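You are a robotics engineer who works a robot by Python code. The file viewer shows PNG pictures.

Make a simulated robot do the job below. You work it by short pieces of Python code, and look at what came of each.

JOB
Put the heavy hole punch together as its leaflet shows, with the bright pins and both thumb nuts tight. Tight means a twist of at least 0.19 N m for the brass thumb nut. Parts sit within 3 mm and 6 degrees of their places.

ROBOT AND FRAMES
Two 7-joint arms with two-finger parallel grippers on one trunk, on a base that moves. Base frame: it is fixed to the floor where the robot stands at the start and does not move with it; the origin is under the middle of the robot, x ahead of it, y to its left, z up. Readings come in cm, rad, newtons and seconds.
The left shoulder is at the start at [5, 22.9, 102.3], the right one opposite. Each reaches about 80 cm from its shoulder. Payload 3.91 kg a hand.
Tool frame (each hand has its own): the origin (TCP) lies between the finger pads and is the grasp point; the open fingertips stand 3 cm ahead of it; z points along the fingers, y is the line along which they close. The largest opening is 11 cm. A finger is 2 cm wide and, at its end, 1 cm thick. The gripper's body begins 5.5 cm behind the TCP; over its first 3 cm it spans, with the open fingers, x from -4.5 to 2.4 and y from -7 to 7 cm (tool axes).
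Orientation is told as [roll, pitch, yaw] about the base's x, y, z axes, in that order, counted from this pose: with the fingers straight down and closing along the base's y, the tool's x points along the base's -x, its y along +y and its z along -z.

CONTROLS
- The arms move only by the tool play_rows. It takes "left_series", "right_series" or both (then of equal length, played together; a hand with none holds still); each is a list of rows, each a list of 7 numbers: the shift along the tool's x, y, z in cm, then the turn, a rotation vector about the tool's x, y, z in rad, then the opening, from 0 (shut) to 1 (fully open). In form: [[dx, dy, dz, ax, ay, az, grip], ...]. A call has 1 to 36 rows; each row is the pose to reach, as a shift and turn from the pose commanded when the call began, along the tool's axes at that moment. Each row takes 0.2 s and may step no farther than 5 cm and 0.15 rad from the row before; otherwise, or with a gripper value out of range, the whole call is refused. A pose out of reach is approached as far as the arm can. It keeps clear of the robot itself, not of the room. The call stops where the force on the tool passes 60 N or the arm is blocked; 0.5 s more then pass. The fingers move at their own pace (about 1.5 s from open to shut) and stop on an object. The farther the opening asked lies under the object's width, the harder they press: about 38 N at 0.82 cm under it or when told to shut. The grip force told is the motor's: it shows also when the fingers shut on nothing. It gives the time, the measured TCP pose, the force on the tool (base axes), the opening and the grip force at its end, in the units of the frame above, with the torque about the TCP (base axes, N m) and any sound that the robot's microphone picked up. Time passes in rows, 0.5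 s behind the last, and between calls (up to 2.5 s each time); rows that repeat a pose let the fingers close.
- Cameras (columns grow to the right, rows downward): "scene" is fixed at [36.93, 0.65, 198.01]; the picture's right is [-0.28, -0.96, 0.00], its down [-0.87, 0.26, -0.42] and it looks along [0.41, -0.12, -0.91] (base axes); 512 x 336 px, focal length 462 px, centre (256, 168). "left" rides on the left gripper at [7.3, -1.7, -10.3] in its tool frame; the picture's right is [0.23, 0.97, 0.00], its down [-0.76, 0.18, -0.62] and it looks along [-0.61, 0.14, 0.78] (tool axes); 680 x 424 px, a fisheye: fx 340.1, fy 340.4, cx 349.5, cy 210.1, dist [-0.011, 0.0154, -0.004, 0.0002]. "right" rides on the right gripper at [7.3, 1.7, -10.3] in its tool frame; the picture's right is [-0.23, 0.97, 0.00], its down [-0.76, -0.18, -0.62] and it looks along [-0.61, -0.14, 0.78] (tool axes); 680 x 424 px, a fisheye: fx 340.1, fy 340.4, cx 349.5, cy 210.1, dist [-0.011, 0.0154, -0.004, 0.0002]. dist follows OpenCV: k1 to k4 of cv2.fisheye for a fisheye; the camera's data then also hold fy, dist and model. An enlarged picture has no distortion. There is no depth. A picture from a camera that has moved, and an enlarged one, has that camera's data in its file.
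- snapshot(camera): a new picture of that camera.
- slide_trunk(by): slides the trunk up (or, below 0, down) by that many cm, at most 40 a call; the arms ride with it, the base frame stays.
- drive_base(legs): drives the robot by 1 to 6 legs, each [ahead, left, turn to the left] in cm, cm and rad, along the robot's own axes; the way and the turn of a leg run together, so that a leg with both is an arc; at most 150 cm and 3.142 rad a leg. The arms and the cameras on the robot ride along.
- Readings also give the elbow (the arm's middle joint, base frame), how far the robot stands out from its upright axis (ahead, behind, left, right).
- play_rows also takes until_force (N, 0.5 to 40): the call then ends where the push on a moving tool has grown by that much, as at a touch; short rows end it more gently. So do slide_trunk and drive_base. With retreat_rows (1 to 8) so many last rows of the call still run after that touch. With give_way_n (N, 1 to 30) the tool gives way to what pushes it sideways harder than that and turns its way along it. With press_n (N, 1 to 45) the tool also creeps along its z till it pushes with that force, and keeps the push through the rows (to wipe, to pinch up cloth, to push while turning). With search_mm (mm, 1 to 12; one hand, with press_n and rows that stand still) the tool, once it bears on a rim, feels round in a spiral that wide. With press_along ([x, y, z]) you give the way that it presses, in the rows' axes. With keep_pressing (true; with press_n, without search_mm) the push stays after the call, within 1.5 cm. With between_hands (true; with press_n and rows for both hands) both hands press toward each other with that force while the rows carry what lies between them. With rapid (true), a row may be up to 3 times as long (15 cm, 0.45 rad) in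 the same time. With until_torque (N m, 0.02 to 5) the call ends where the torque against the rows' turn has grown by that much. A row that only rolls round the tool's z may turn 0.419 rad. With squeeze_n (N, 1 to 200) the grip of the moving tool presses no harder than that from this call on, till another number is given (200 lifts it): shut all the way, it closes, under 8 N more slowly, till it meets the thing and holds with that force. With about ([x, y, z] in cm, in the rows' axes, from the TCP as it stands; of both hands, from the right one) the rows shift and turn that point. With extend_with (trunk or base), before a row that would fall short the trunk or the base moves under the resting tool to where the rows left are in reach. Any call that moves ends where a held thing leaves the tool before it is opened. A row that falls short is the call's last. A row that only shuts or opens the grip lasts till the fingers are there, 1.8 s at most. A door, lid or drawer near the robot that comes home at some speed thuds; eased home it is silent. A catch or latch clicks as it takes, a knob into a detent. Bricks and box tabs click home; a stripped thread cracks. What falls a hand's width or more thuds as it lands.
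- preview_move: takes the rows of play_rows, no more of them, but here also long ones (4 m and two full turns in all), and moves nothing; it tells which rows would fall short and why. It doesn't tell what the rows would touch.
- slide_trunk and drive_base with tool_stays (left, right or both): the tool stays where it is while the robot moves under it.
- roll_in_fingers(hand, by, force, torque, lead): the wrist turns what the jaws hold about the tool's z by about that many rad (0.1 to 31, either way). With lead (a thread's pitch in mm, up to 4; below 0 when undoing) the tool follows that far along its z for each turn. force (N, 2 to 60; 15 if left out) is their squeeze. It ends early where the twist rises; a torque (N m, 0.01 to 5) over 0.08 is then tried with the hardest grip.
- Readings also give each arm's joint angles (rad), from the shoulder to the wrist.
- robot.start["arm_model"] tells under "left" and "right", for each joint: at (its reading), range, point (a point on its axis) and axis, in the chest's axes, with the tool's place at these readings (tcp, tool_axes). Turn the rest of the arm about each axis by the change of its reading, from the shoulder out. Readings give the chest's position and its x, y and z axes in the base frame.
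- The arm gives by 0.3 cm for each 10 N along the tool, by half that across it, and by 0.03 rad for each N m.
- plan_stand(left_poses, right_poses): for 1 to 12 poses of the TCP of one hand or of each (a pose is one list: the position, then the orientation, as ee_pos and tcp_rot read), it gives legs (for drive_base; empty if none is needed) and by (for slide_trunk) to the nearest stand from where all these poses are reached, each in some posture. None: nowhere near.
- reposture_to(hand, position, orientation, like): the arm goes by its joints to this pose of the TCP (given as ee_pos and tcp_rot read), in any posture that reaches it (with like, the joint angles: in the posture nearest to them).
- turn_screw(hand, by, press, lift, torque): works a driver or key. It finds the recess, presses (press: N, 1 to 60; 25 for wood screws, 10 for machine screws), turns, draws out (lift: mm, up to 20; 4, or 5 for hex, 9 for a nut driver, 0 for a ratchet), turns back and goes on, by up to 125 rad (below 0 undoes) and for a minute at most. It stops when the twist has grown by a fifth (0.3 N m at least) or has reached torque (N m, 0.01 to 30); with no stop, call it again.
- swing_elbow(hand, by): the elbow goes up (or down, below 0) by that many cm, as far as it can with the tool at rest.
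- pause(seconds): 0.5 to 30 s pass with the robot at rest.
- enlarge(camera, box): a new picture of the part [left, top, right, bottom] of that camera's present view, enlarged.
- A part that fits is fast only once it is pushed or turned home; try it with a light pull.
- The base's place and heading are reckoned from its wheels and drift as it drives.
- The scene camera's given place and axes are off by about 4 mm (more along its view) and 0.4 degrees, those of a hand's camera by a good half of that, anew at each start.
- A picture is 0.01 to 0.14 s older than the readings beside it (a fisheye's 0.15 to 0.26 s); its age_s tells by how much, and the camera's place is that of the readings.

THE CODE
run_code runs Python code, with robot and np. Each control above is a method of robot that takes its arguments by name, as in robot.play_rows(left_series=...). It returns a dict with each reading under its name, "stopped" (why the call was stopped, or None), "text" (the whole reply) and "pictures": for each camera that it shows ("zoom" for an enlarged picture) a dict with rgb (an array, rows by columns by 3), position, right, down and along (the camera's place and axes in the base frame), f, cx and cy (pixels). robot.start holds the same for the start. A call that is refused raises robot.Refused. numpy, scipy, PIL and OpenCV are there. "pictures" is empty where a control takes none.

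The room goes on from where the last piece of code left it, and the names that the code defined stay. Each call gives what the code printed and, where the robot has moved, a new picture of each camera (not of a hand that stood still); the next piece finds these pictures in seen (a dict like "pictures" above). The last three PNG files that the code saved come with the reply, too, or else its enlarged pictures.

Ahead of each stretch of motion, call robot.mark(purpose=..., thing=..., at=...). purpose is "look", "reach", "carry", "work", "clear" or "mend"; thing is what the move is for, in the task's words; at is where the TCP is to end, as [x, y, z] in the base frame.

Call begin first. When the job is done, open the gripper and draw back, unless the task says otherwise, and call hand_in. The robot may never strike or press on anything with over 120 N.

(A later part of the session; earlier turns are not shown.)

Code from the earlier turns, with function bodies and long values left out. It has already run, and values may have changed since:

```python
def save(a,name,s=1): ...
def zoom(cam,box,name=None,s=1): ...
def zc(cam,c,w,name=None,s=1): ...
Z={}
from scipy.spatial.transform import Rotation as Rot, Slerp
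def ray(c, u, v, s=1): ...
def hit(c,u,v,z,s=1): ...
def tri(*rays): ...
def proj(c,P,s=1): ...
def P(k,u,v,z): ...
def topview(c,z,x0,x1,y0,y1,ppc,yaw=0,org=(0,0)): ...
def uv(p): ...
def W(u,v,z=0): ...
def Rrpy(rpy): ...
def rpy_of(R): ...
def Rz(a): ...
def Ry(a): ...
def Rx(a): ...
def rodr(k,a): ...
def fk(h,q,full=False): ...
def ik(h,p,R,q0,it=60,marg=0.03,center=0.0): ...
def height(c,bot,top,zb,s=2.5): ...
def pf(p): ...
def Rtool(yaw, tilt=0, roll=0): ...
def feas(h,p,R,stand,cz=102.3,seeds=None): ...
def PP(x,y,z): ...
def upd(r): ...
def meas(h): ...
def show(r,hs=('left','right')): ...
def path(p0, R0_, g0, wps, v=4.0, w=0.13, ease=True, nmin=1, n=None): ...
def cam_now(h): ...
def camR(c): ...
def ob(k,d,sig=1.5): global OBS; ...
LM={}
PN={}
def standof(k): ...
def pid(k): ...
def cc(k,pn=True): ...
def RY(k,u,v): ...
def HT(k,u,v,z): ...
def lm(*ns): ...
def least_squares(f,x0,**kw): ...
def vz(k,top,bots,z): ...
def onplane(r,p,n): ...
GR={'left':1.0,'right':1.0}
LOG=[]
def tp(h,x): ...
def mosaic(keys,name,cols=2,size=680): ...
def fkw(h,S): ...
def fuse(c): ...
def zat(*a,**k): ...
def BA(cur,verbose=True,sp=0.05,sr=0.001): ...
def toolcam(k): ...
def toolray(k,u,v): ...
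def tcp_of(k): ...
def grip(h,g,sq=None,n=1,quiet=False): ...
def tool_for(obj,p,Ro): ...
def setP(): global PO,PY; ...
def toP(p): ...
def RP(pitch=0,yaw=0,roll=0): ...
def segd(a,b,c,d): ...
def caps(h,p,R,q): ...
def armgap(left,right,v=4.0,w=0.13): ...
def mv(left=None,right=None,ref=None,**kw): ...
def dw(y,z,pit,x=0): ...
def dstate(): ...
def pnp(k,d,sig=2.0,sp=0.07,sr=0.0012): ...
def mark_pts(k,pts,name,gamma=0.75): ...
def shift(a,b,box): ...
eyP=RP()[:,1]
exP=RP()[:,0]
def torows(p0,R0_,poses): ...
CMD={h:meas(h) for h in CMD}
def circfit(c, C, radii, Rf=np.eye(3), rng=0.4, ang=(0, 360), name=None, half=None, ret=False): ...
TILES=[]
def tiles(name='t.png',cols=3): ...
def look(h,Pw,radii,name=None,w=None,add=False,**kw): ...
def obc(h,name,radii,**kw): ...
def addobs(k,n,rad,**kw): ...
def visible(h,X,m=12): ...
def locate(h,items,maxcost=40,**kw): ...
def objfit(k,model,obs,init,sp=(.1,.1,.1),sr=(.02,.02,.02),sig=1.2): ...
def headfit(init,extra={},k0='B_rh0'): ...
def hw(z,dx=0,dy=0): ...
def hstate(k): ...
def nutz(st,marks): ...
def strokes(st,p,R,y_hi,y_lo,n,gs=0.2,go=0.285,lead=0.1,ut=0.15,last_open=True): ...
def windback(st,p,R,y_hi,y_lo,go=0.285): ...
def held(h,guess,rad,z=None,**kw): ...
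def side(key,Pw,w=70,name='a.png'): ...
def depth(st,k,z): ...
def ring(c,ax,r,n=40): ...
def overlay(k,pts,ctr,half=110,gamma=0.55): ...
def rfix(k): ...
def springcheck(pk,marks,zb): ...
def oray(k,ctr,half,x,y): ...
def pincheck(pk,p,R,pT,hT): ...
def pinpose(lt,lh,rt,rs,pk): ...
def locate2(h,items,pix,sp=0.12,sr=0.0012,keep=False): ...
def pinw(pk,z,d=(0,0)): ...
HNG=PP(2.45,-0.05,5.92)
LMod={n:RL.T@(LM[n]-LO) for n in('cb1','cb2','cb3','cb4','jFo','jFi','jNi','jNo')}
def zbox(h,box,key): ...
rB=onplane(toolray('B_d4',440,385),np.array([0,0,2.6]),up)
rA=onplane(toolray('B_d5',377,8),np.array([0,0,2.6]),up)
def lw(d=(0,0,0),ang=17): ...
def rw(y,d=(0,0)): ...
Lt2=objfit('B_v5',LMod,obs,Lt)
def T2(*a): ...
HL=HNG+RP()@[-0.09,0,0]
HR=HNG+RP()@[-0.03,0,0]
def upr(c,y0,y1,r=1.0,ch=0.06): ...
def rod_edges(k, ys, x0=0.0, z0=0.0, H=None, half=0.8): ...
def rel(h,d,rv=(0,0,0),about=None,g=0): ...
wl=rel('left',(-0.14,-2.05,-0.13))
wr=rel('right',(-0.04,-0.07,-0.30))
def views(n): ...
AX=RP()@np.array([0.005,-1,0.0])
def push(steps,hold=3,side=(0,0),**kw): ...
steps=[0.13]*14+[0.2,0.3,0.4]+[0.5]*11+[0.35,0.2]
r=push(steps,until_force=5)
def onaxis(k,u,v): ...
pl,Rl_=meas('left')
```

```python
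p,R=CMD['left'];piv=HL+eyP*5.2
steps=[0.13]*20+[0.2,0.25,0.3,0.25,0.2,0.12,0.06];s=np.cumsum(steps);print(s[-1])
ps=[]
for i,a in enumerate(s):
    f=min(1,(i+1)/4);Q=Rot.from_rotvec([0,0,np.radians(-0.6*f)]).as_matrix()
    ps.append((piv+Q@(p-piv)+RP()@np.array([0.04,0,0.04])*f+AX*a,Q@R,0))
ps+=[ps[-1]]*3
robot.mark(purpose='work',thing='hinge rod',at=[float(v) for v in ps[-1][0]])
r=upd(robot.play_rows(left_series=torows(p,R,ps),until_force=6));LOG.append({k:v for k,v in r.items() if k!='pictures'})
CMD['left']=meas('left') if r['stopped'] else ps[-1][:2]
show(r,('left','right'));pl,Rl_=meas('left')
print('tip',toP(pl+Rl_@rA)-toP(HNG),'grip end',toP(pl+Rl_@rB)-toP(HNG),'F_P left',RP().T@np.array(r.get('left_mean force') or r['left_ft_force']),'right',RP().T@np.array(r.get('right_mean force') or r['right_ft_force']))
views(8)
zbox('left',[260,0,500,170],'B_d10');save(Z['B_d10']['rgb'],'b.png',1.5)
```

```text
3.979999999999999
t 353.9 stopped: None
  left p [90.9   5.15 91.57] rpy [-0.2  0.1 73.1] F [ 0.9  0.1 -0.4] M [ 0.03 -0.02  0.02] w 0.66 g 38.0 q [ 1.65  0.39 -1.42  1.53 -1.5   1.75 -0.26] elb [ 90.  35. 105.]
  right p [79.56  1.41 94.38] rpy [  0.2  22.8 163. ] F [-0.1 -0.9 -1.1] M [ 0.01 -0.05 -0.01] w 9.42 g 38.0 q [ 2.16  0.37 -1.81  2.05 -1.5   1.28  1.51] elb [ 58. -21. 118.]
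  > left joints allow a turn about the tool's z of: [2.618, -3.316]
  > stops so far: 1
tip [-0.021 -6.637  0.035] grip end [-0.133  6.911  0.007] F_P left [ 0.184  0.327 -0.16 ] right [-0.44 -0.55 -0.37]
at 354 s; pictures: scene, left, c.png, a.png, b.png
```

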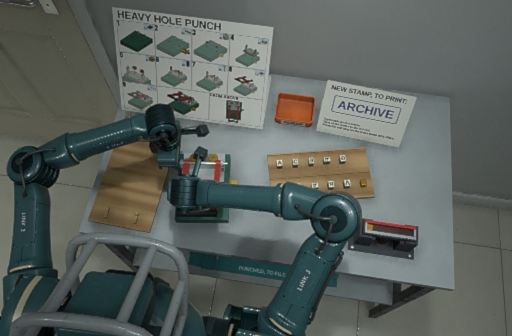

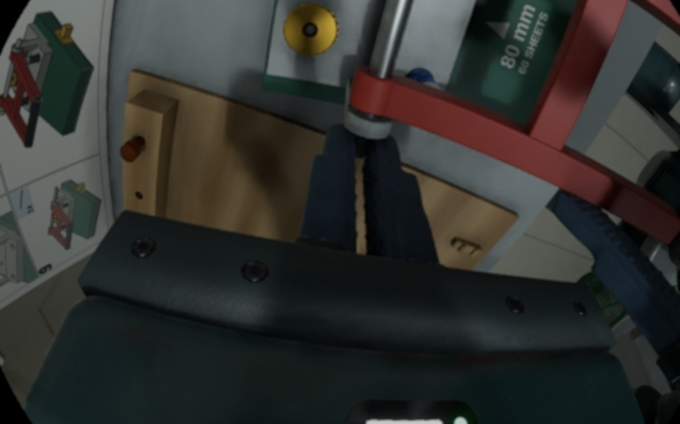

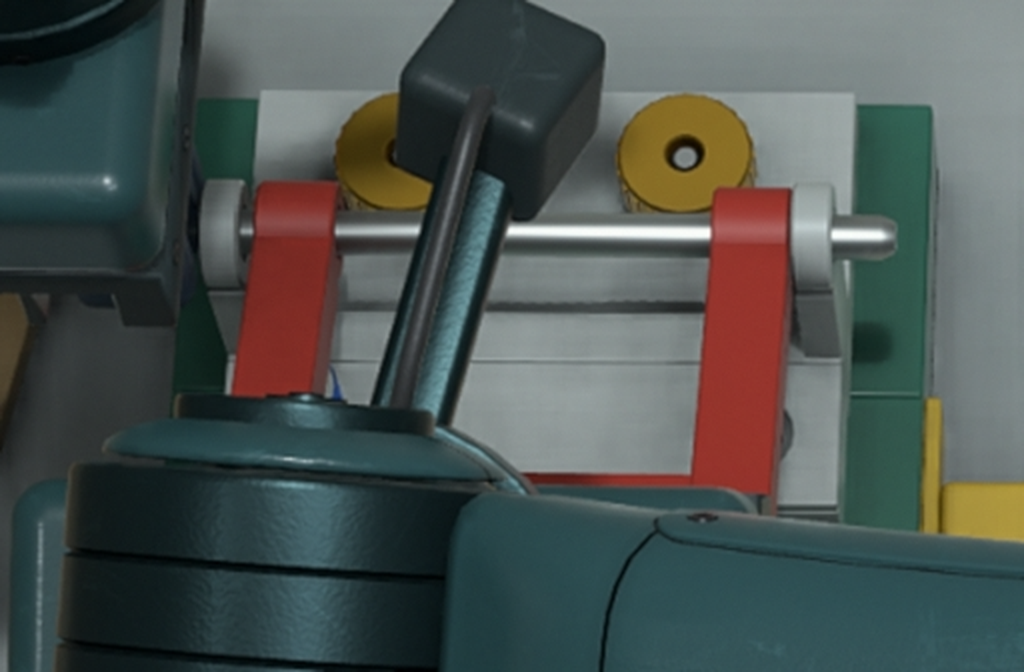

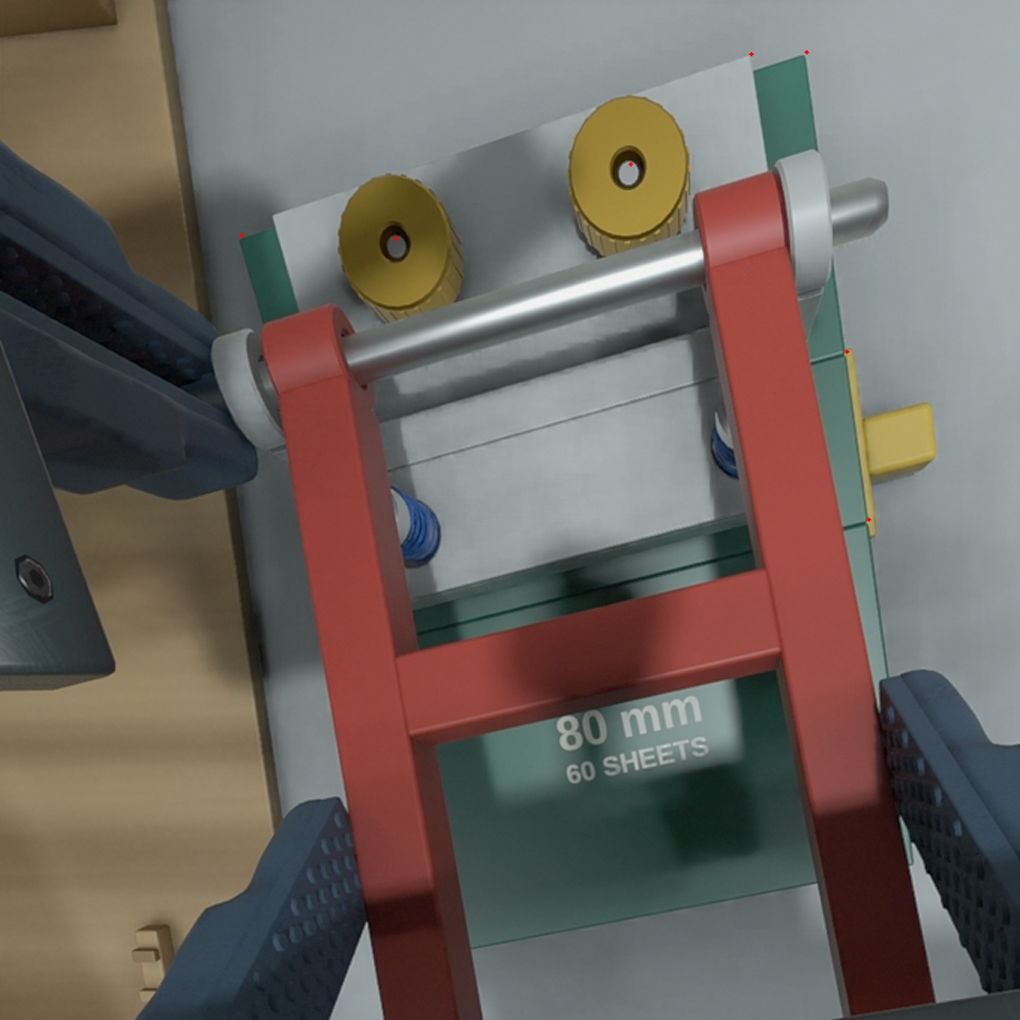

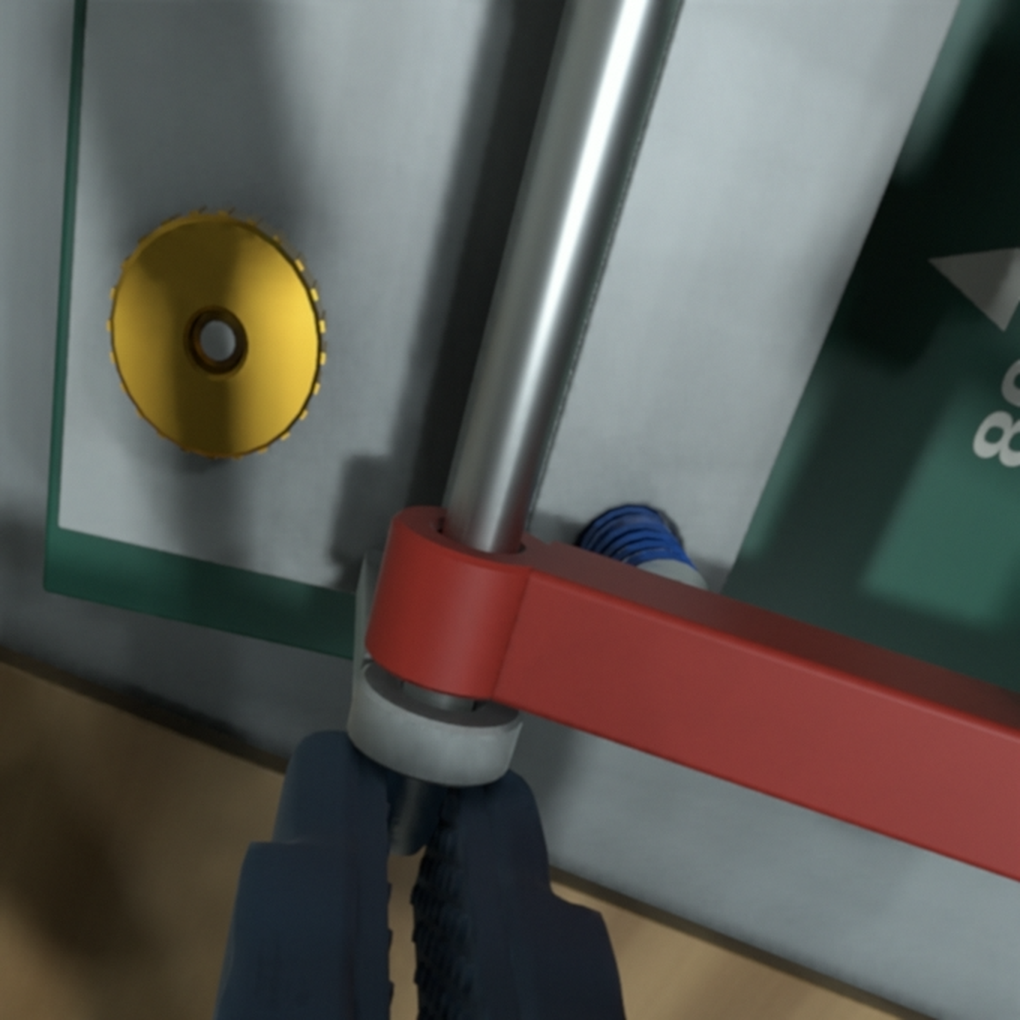

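```python
pnp('B_v8',{'HcR':(750,57),'bBR':(805,55),'bBL':(240,239),'sF':(868,522),'sB':(847,353),'nutL':(395,241),'nutR':(628,167)},sig=1.2,sp=0.12)
print('tip scene',onaxis('0_r8',896,237),'tip right cam',onaxis('B_v8',885,201))
zbox('right',[370,0,490,10],'B_t8')
TILES.clear();A0=HNG+RP()@[-0.05,0,0]
overlay('B_t8',np.vstack([upr(HR,-4.85,-5.55,0.97),ring(HR-eyP*6.6,eyP,0.27),ring(HR-eyP*6.3,eyP,0.4)]),HNG-eyP*5.7,half=180)
pnp('B_d10',{'nutL':(217,340),'bBL':(44,590),'tri':(929,260)},sig=3,sp=0.12)
pl,Rl_=tcp_of('B_d10');print('grip end',toP(pl+Rl_@rB)-toP(HNG))
overlay('B_d10',np.vstack([upr(HL,4.87,5.57,0.97),ring(HL+eyP*6.95,eyP,0.27),ring(HL+eyP*6.65,eyP,0.4)]),HNG+eyP*5.7,half=90)
tiles(cols=2)
pR_,RR_=tcp_of('B_v8');o=pR_+RR_@Lt2[0];Rl=RR_@Lt2[1]
print('lever hinge',toP(o)-toP(HNG),np.degrees(Rot.from_matrix(RP().T@Rl).as_rotvec()))
zoom('scene',[205,88,262,127],'a.png',2)
```

```text
pnp B_v8 [ 0.032 -0.053  0.007] [-0.1 -0.2  0.2 -0.3  0.4 -0.8 -0.1 -0.3 -1.1  1.  -0.5  0.3  1.2  0.1]
tip scene (-6.655, array([-0.04 ,  0.007])) tip right cam (-6.637, array([-0.026,  0.012]))
pnp B_d10 [-1.607 -4.033  4.31 ] [ 19.6  13.7  16.1 -60.8 -49.8  -3.3]
grip end [ 1.662  6.749 -5.898]
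lever hinge [-0.031 -0.108 -0.032] [ 0.297 16.587 -0.225]
at 354 s; pictures: t.png, a.png
```

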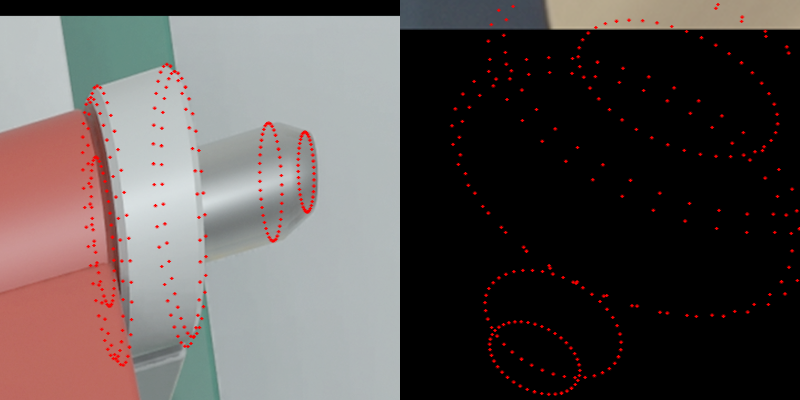

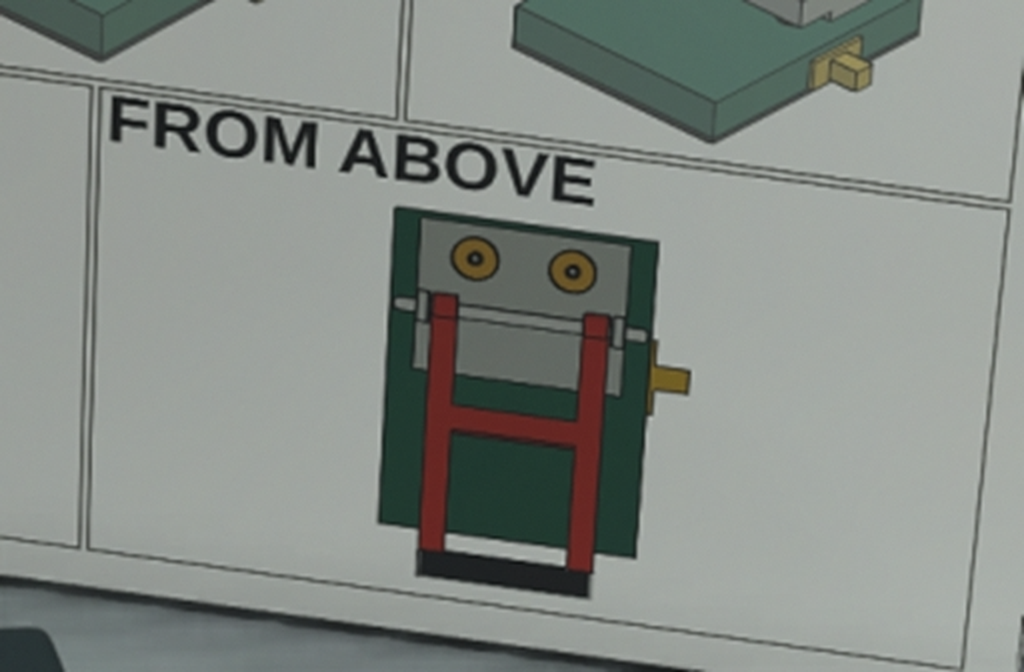

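```python
Z['B_d10']['s']=1.5
pnp('B_d10',{'nutL':(217,340),'bBL':(44,590),'tri':(929,260)},sig=3,sp=0.12)
pl,Rl_=tcp_of('B_d10');print('grip end',toP(pl+Rl_@rB)-toP(HNG))
TILES.clear()
overlay('B_d10',np.vstack([upr(HL,4.87,5.57,0.97),ring(HL+eyP*6.95,eyP,0.27),ring(HL+eyP*6.65,eyP,0.4)]),HNG+eyP*5.7,half=90,gamma=0.4)
PN.pop(pid('B_d10'))
overlay('B_d10',np.vstack([upr(HL,4.87,5.57,0.97),ring(HL+eyP*6.95,eyP,0.27),ring(HL+eyP*6.65,eyP,0.4)]),HNG+eyP*5.7,half=90,gamma=0.4)
tiles(cols=2)
```

```text
pnp B_d10 [ 0.01  -0.049  0.06 ] [-0.1  2.2  1.2 -1.2 -0.8 -1.8]
grip end [-0.13   6.872 -0.071]
at 354 s; pictures: t.png
```

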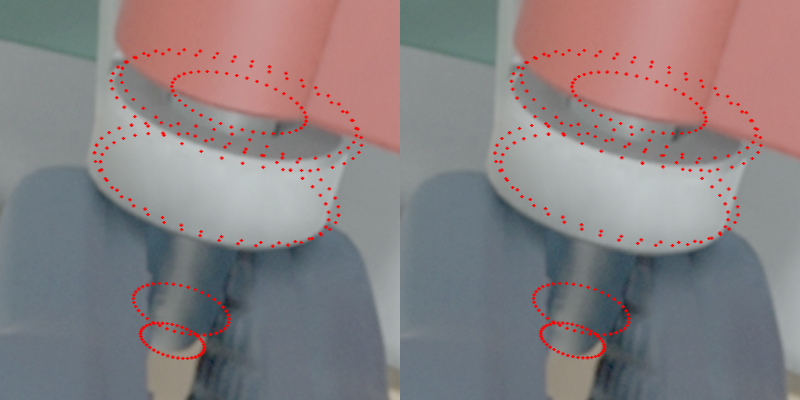

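```python
A0=HNG+RP()@[-0.05,0,-0.02]
# sign check: lever pitch +17 deg is a turn about +py
wr=rel('right',(0,0.10,0),rv=(0,-4.6,0),about=A0+(CMD['right'][0]-pR_));wl=rel('left',(0,-0.10,0))
print(toP(wr[0])-toP(CMD['right'][0]))
assert wr[0][2]<CMD['right'][0][2]
robot.mark(purpose='carry',thing='lever',at=[float(v) for v in wr[0]])
r=mv(left=[wl],right=[wr],v=0.25,hold=3,until_force=3)
print(r.get('left_mean force'),r.get('right_mean force'))
views(9)
zbox('left',[260,0,500,170],'B_d11');save(Z['B_d11']['rgb'],'b.png',1.5)
```

```text
[-0.403  0.1   -0.798]
left err [-0.042  0.125 -0.101] [-0.121 -0.176  0.06 ]
right err [-0.004  0.11  -0.022] [-0.305 -0.123 -0.331]
t 355.7 stopped: None
  left p [90.81  5.06 91.43] rpy [-0.2  0.1 73.1] F [-0.1 -0.4  0.2] M [ 0.   -0.05  0.02] w 0.66 g 38.2 q [ 1.65  0.38 -1.42  1.53 -1.51  1.75 -0.26] elb [ 90.  34. 105.]
  right p [79.22  1.7  93.52] rpy [  0.5  27.6 163.2] F [-1.1 -0.5  1.7] M [-0.22 -0.09 -0.01] w 9.42 g 37.9 q [ 2.17  0.36 -1.84  2.12 -1.6   1.26  1.61] elb [ 58. -22. 119.]
  > left joints allow a turn about the tool's z of: [2.618, -3.316]
  > right joints allow a turn about the tool's z of: [1.396, -4.538]
  > stops so far: 1
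[0.56, 0.06, 0.28] [-1.04, -0.37, 1.79]
at 356 s; pictures: scene, right, c.png, a.png, b.png
```

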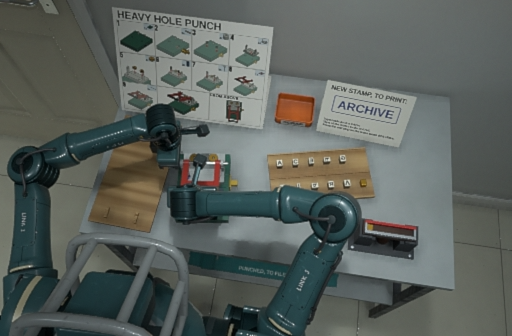

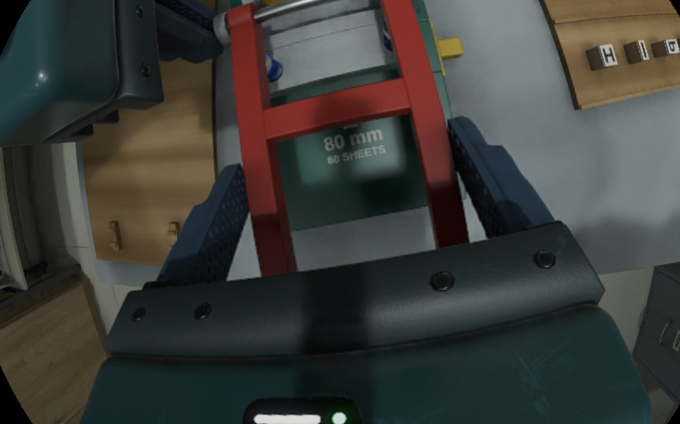

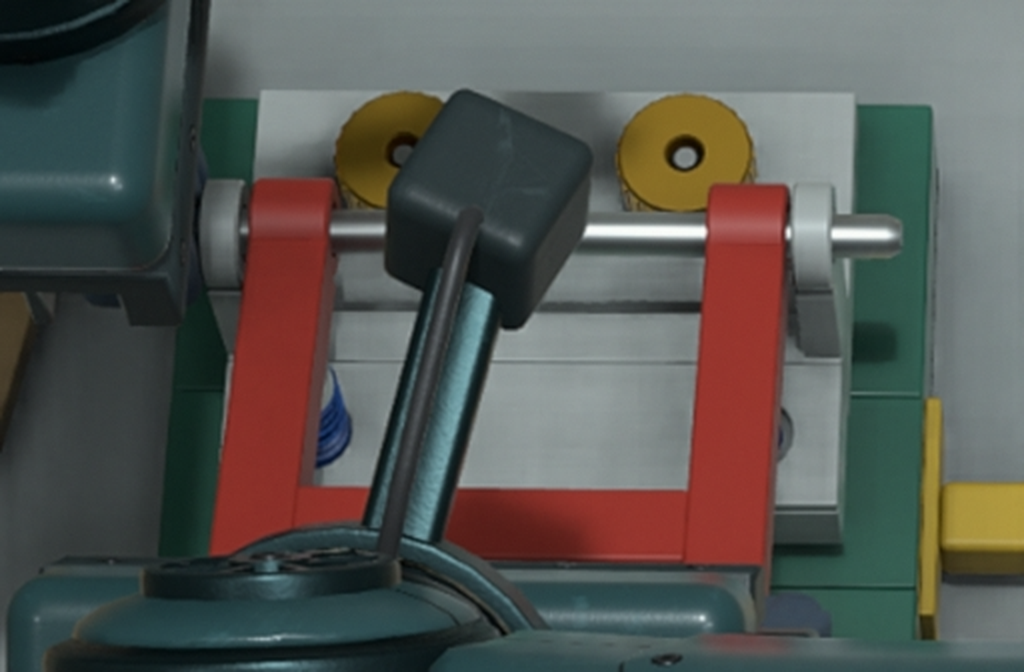

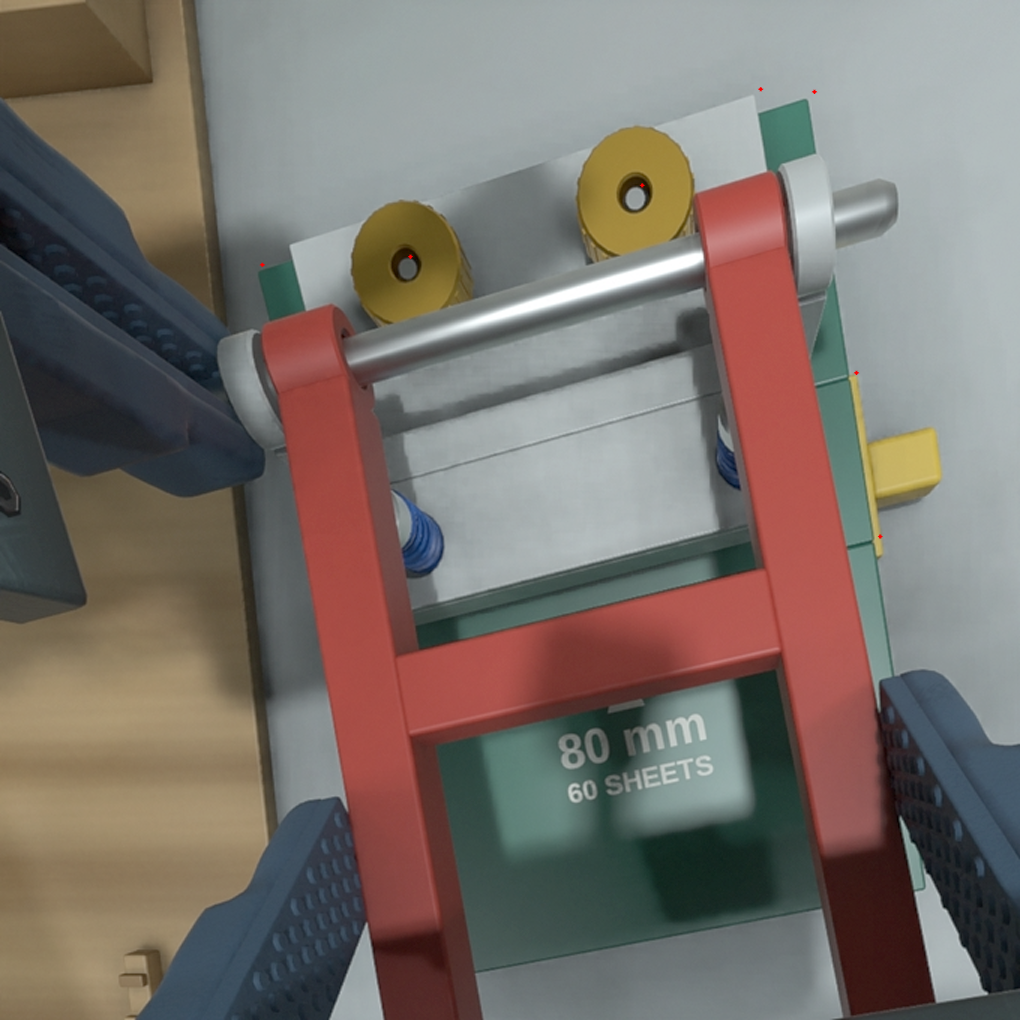

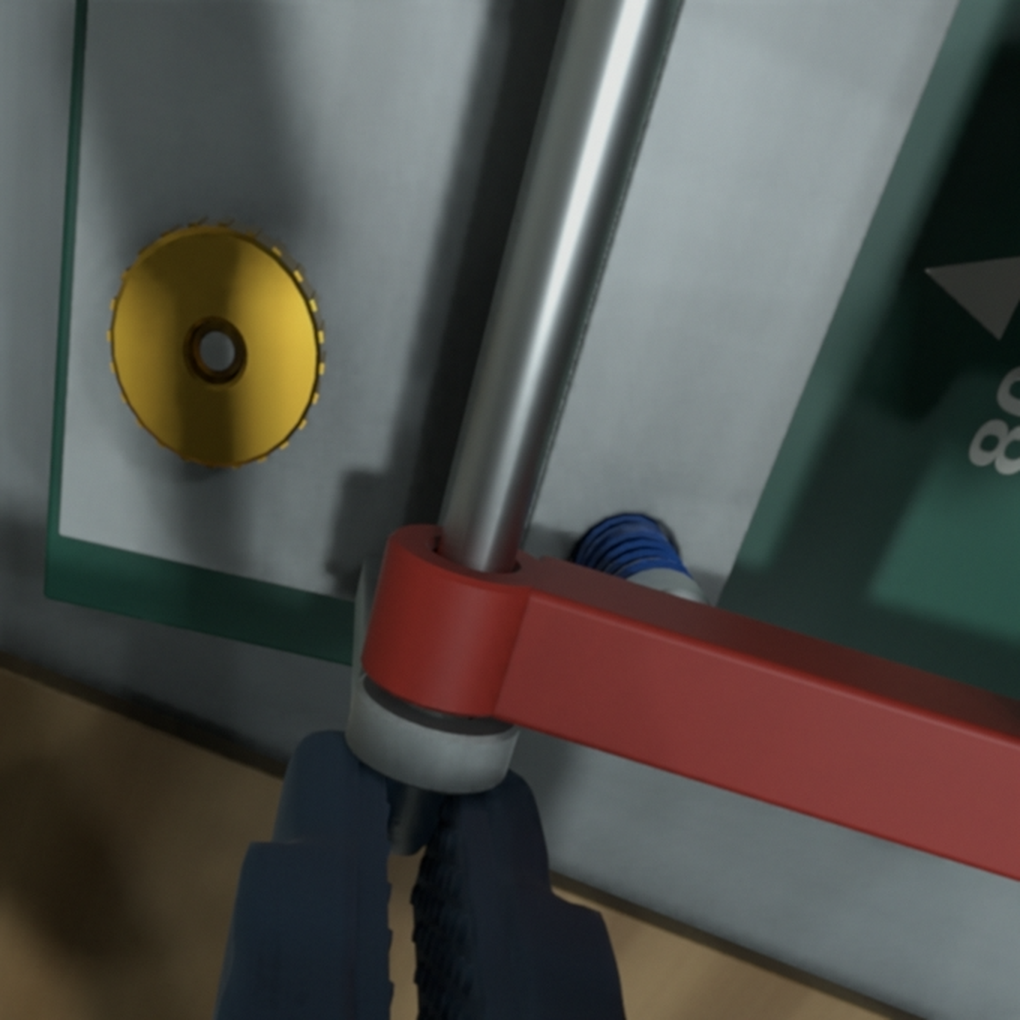

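```python
pl,Rl_=CMD['left'];pr_,Rr_=CMD['right']
wl=[(pl+eyP*2.5+[0,0,2.0],Rl_,0.3),(pl+eyP*12-exP*5+[0,0,12],Rl_,0.5)]
wr=[(pr_-Rr_[:,2]*6,Rr_,1.0),(pr_-Rr_[:,2]*14-exP*4-eyP*4,Rr_,1.0)]
print(wl[-1][0],wr[-1][0])
t=mv(left=wl,right=wr,pre=True);armgap(wl,wr,v=2.5)
```

```text
[ 89.498  17.91  103.496] [ 68.088   0.877 105.96 ]
6 rows: every row is in reach
gap [ 3.  5.  6.  8. 11. 13. 15. 16.] q {'left': array([ 1.86,  0.71, -1.29,  1.77, -1.24,  1.98, -0.26]), 'right': array([ 2.45,  0.59, -1.54,  2.26, -1.16,  1.49,  1.53])}
at 356 s; pictures: scene
```

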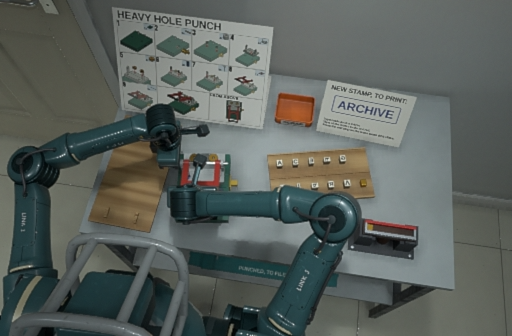

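```python
wr=[(pr_-Rr_[:,2]*7,Rr_,1.0),(pr_-Rr_[:,2]*14-exP*2-eyP*15,Rr_,1.0)]
t=mv(left=wl,right=wr,pre=True);assert 'every row' in t
robot.mark(purpose='clear',thing='lever and hinge rod',at=[float(v) for v in wr[-1][0]])
r=upd(robot.play_rows(left_series=[[0,0,0,0,0,0,0.22]],right_series=[[0,0,0,0,0,0,1.0]]));GR['left']=0.22;GR['right']=1.0;show(r,('left','right'))
assert r['left_width']>1.8 and r['right_width']>10.6
r=mv(left=wl,right=wr,v=2.8,hold=1)
zat('scene',PP(-3,0,4),130,'0_f1','a.png',2)
zat('scene',HNG,75,'0_f2','b.png',2)
```

```text
8 rows: every row is in reach
t 356.3 stopped: None
  left p [90.8   5.05 91.43] rpy [-0.2  0.  73.1] F [-1.1  0.9 -0.9] M [-0.03 -0.01 -0.01] w 2.37 g 0.0 q [ 1.65  0.38 -1.42  1.53 -1.51  1.75 -0.25] elb [ 90.  34. 105.]
  right p [79.08  1.46 93.63] rpy [  0.5  27.6 163.2] F [-0.6 -0.6  0.3] M [ 0.   -0.02 -0.01] w 11.04 g 0.0 q [ 2.17  0.36 -1.84  2.12 -1.61  1.25  1.62] elb [ 58. -22. 119.]
  > left joints allow a turn about the tool's z of: [2.618, -3.316]
  > right joints allow a turn about the tool's z of: [1.396, -4.538]
  > stops so far: 1
left err [-0.078  0.15  -0.006] [-0.253  0.298  0.095]
right err [0.049 0.004 0.02 ] [0.144 0.176 0.089]
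t 359.2 stopped: None
  left p [ 89.42  18.06 103.49] rpy [ 0.1  0.4 73.2] F [-0.5 -0.8 -0.7] M [-0.01 -0.01 -0.04] w 5.52 g 0.1 q [ 2.06  0.74 -1.55  1.77 -1.13  1.83 -0.32] elb [ 87.  47. 114.]
  right p [ 66.89 -10.23 105.98] rpy [  0.2  27.2 163.4] F [ 0.5 -0.4  0.2] M [-0.01  0.02  0.02] w 11.04 g 0.0 q [ 2.41  0.99 -1.6   2.3  -1.22  1.57  1.18] elb [ 40. -30. 116.]
  > left joints allow a turn about the tool's z of: [2.618, -3.665]
  > right joints allow a turn about the tool's z of: [1.92, -4.189]
  > stops so far: 1
at 359 s; pictures: scene, right, left, a.png, b.png
```

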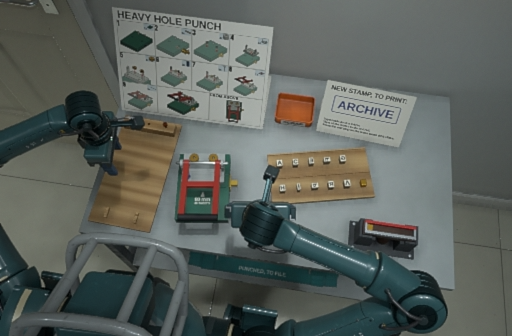

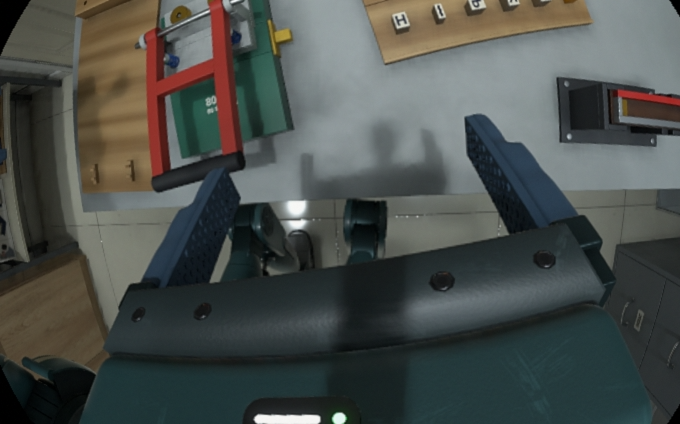

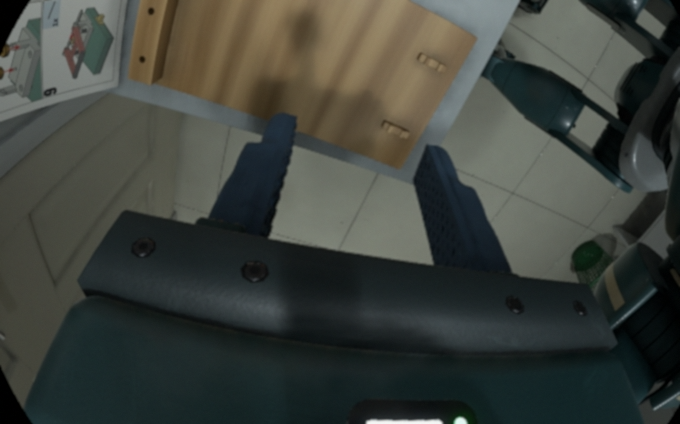

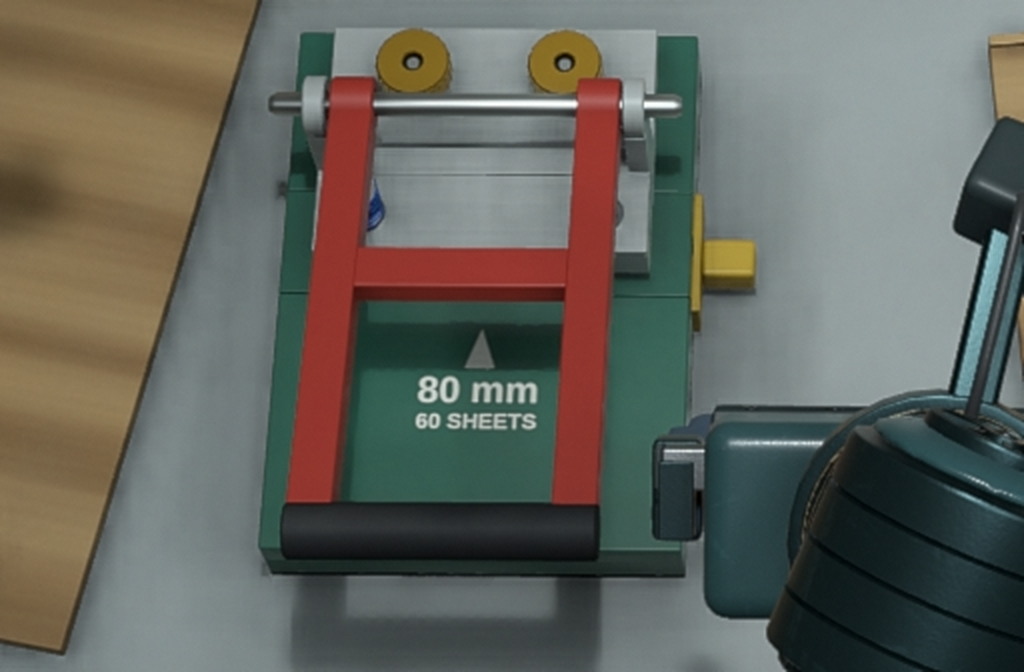

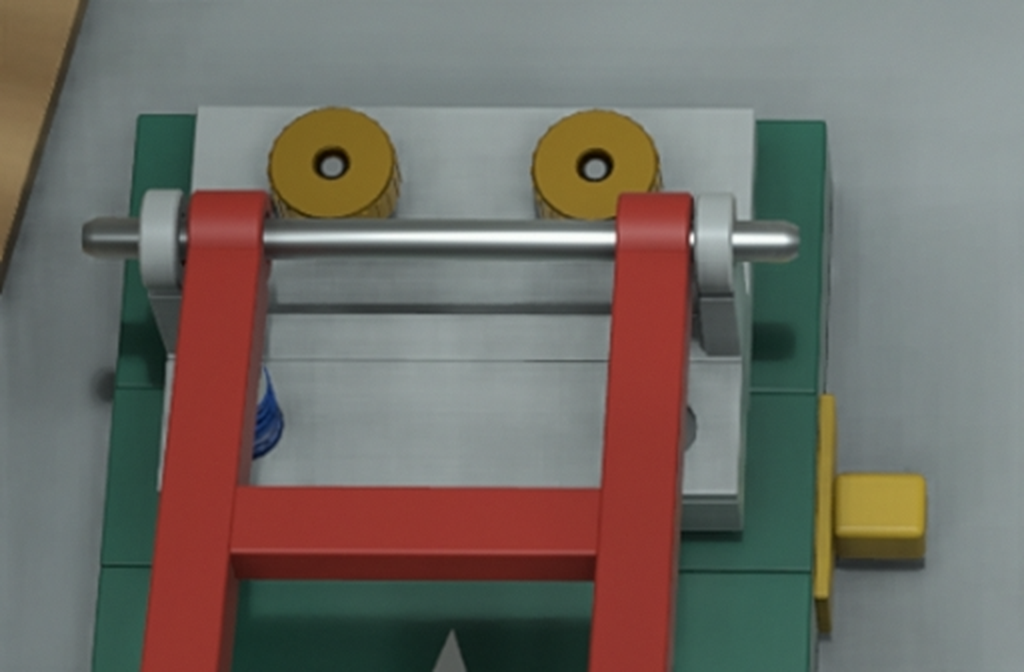

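```python
print('rod ends',onaxis('0_f2',85,237),onaxis('0_f2',798,241),'upright faces',onaxis('0_f2',148,240),onaxis('0_f2',735,243))
zbox('right',[120,0,310,190],'B_f3');save(np.clip(255*(Z['B_f3']['rgb']/255.)**0.75,0,255),'a.png',1.5);Z['B_f3']['s']=1.5
# lever angle from the cross bar in the scene picture
for a in (8,10,12,14,16):
    print(a,proj(cc('0_f2'),[A0+RP(a)@LMod[n] for n in('cb1','cb2','cb3','cb4')],2).round(0).tolist())
zoom('scene',[108,4,274,132],'b.png',2.6)
zoom('scene',[150,82,215,124],'c.png',2)
```

```text
rod ends (6.803, array([-0.036,  0.013])) (-6.774, array([0.005, 0.028])) upright faces (5.604, array([-0.078, -0.007])) (-5.574, array([-0.039,  0.008]))
8 [[600.0, 495.0], [595.0, 562.0], [231.0, 561.0], [237.0, 491.0]]
10 [[599.0, 488.0], [594.0, 554.0], [229.0, 553.0], [236.0, 484.0]]
12 [[598.0, 480.0], [593.0, 545.0], [227.0, 544.0], [235.0, 477.0]]
14 [[598.0, 473.0], [592.0, 536.0], [226.0, 534.0], [234.0, 469.0]]
16 [[597.0, 465.0], [591.0, 526.0], [225.0, 525.0], [233.0, 461.0]]
at 359 s; pictures: a.png, b.png, c.png
```

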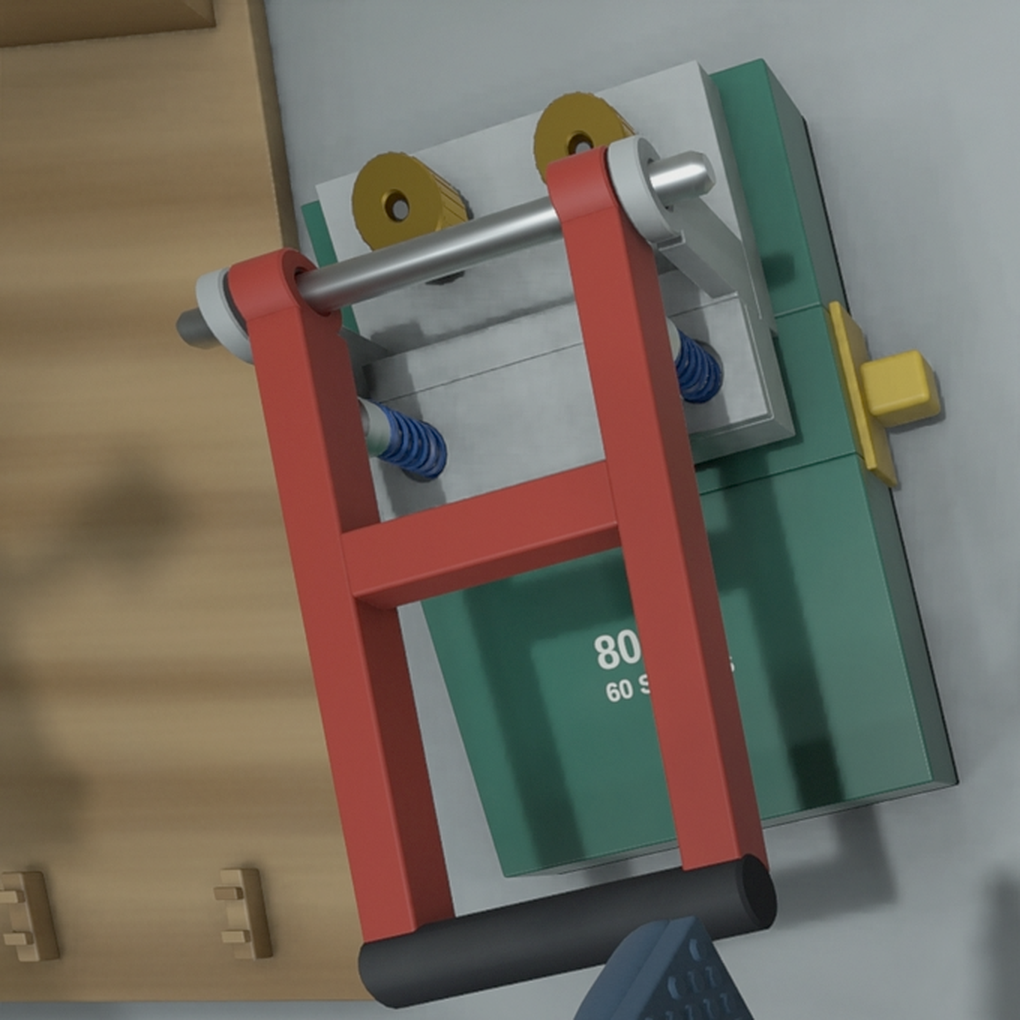

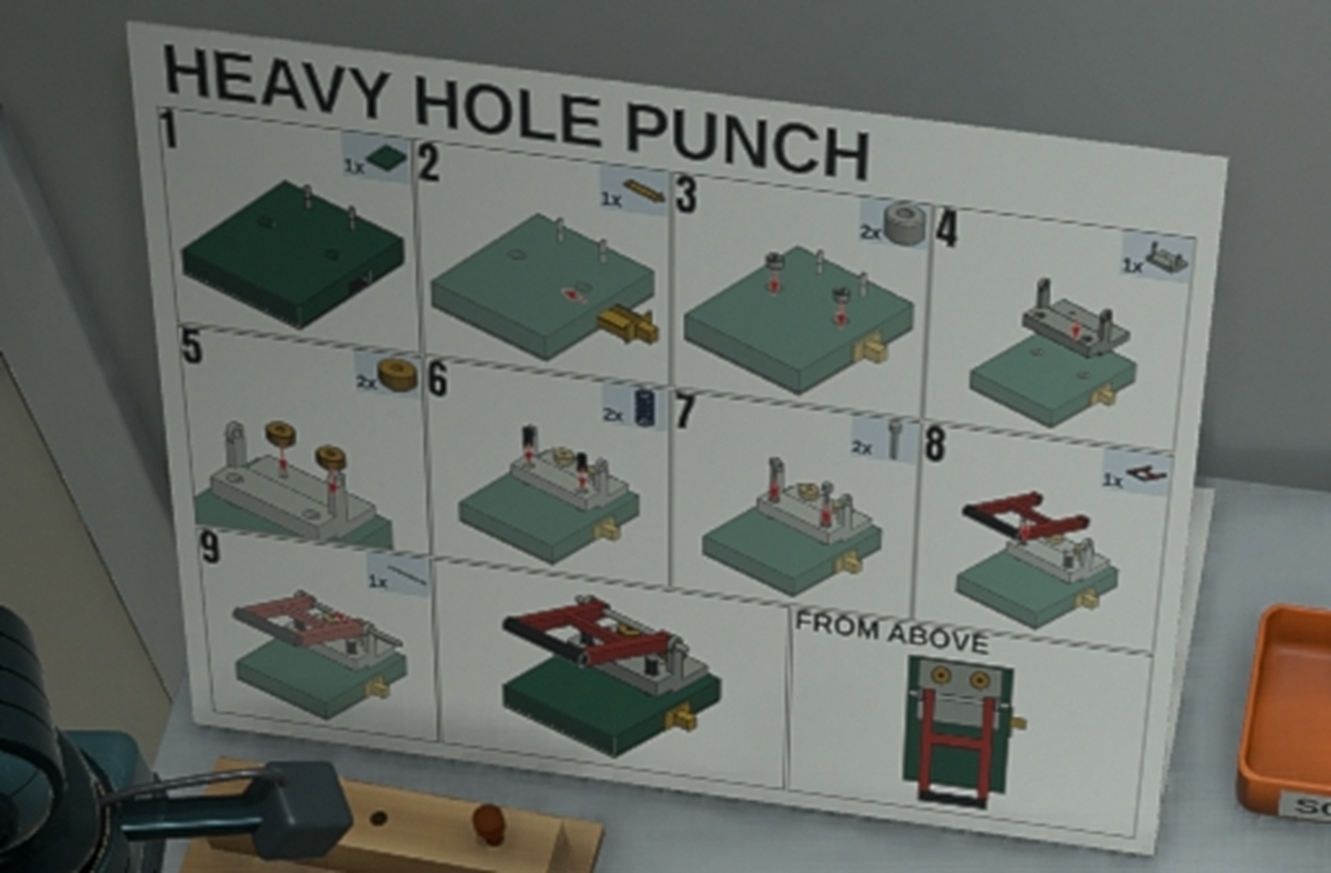

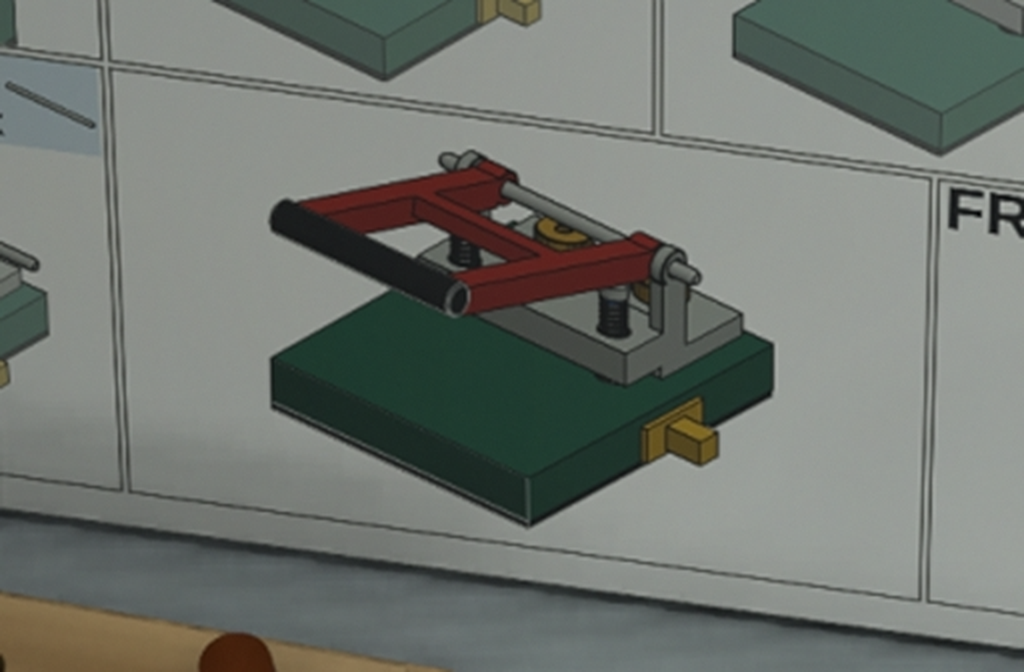

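Request:
hand_in()

```text
Handed in.
```

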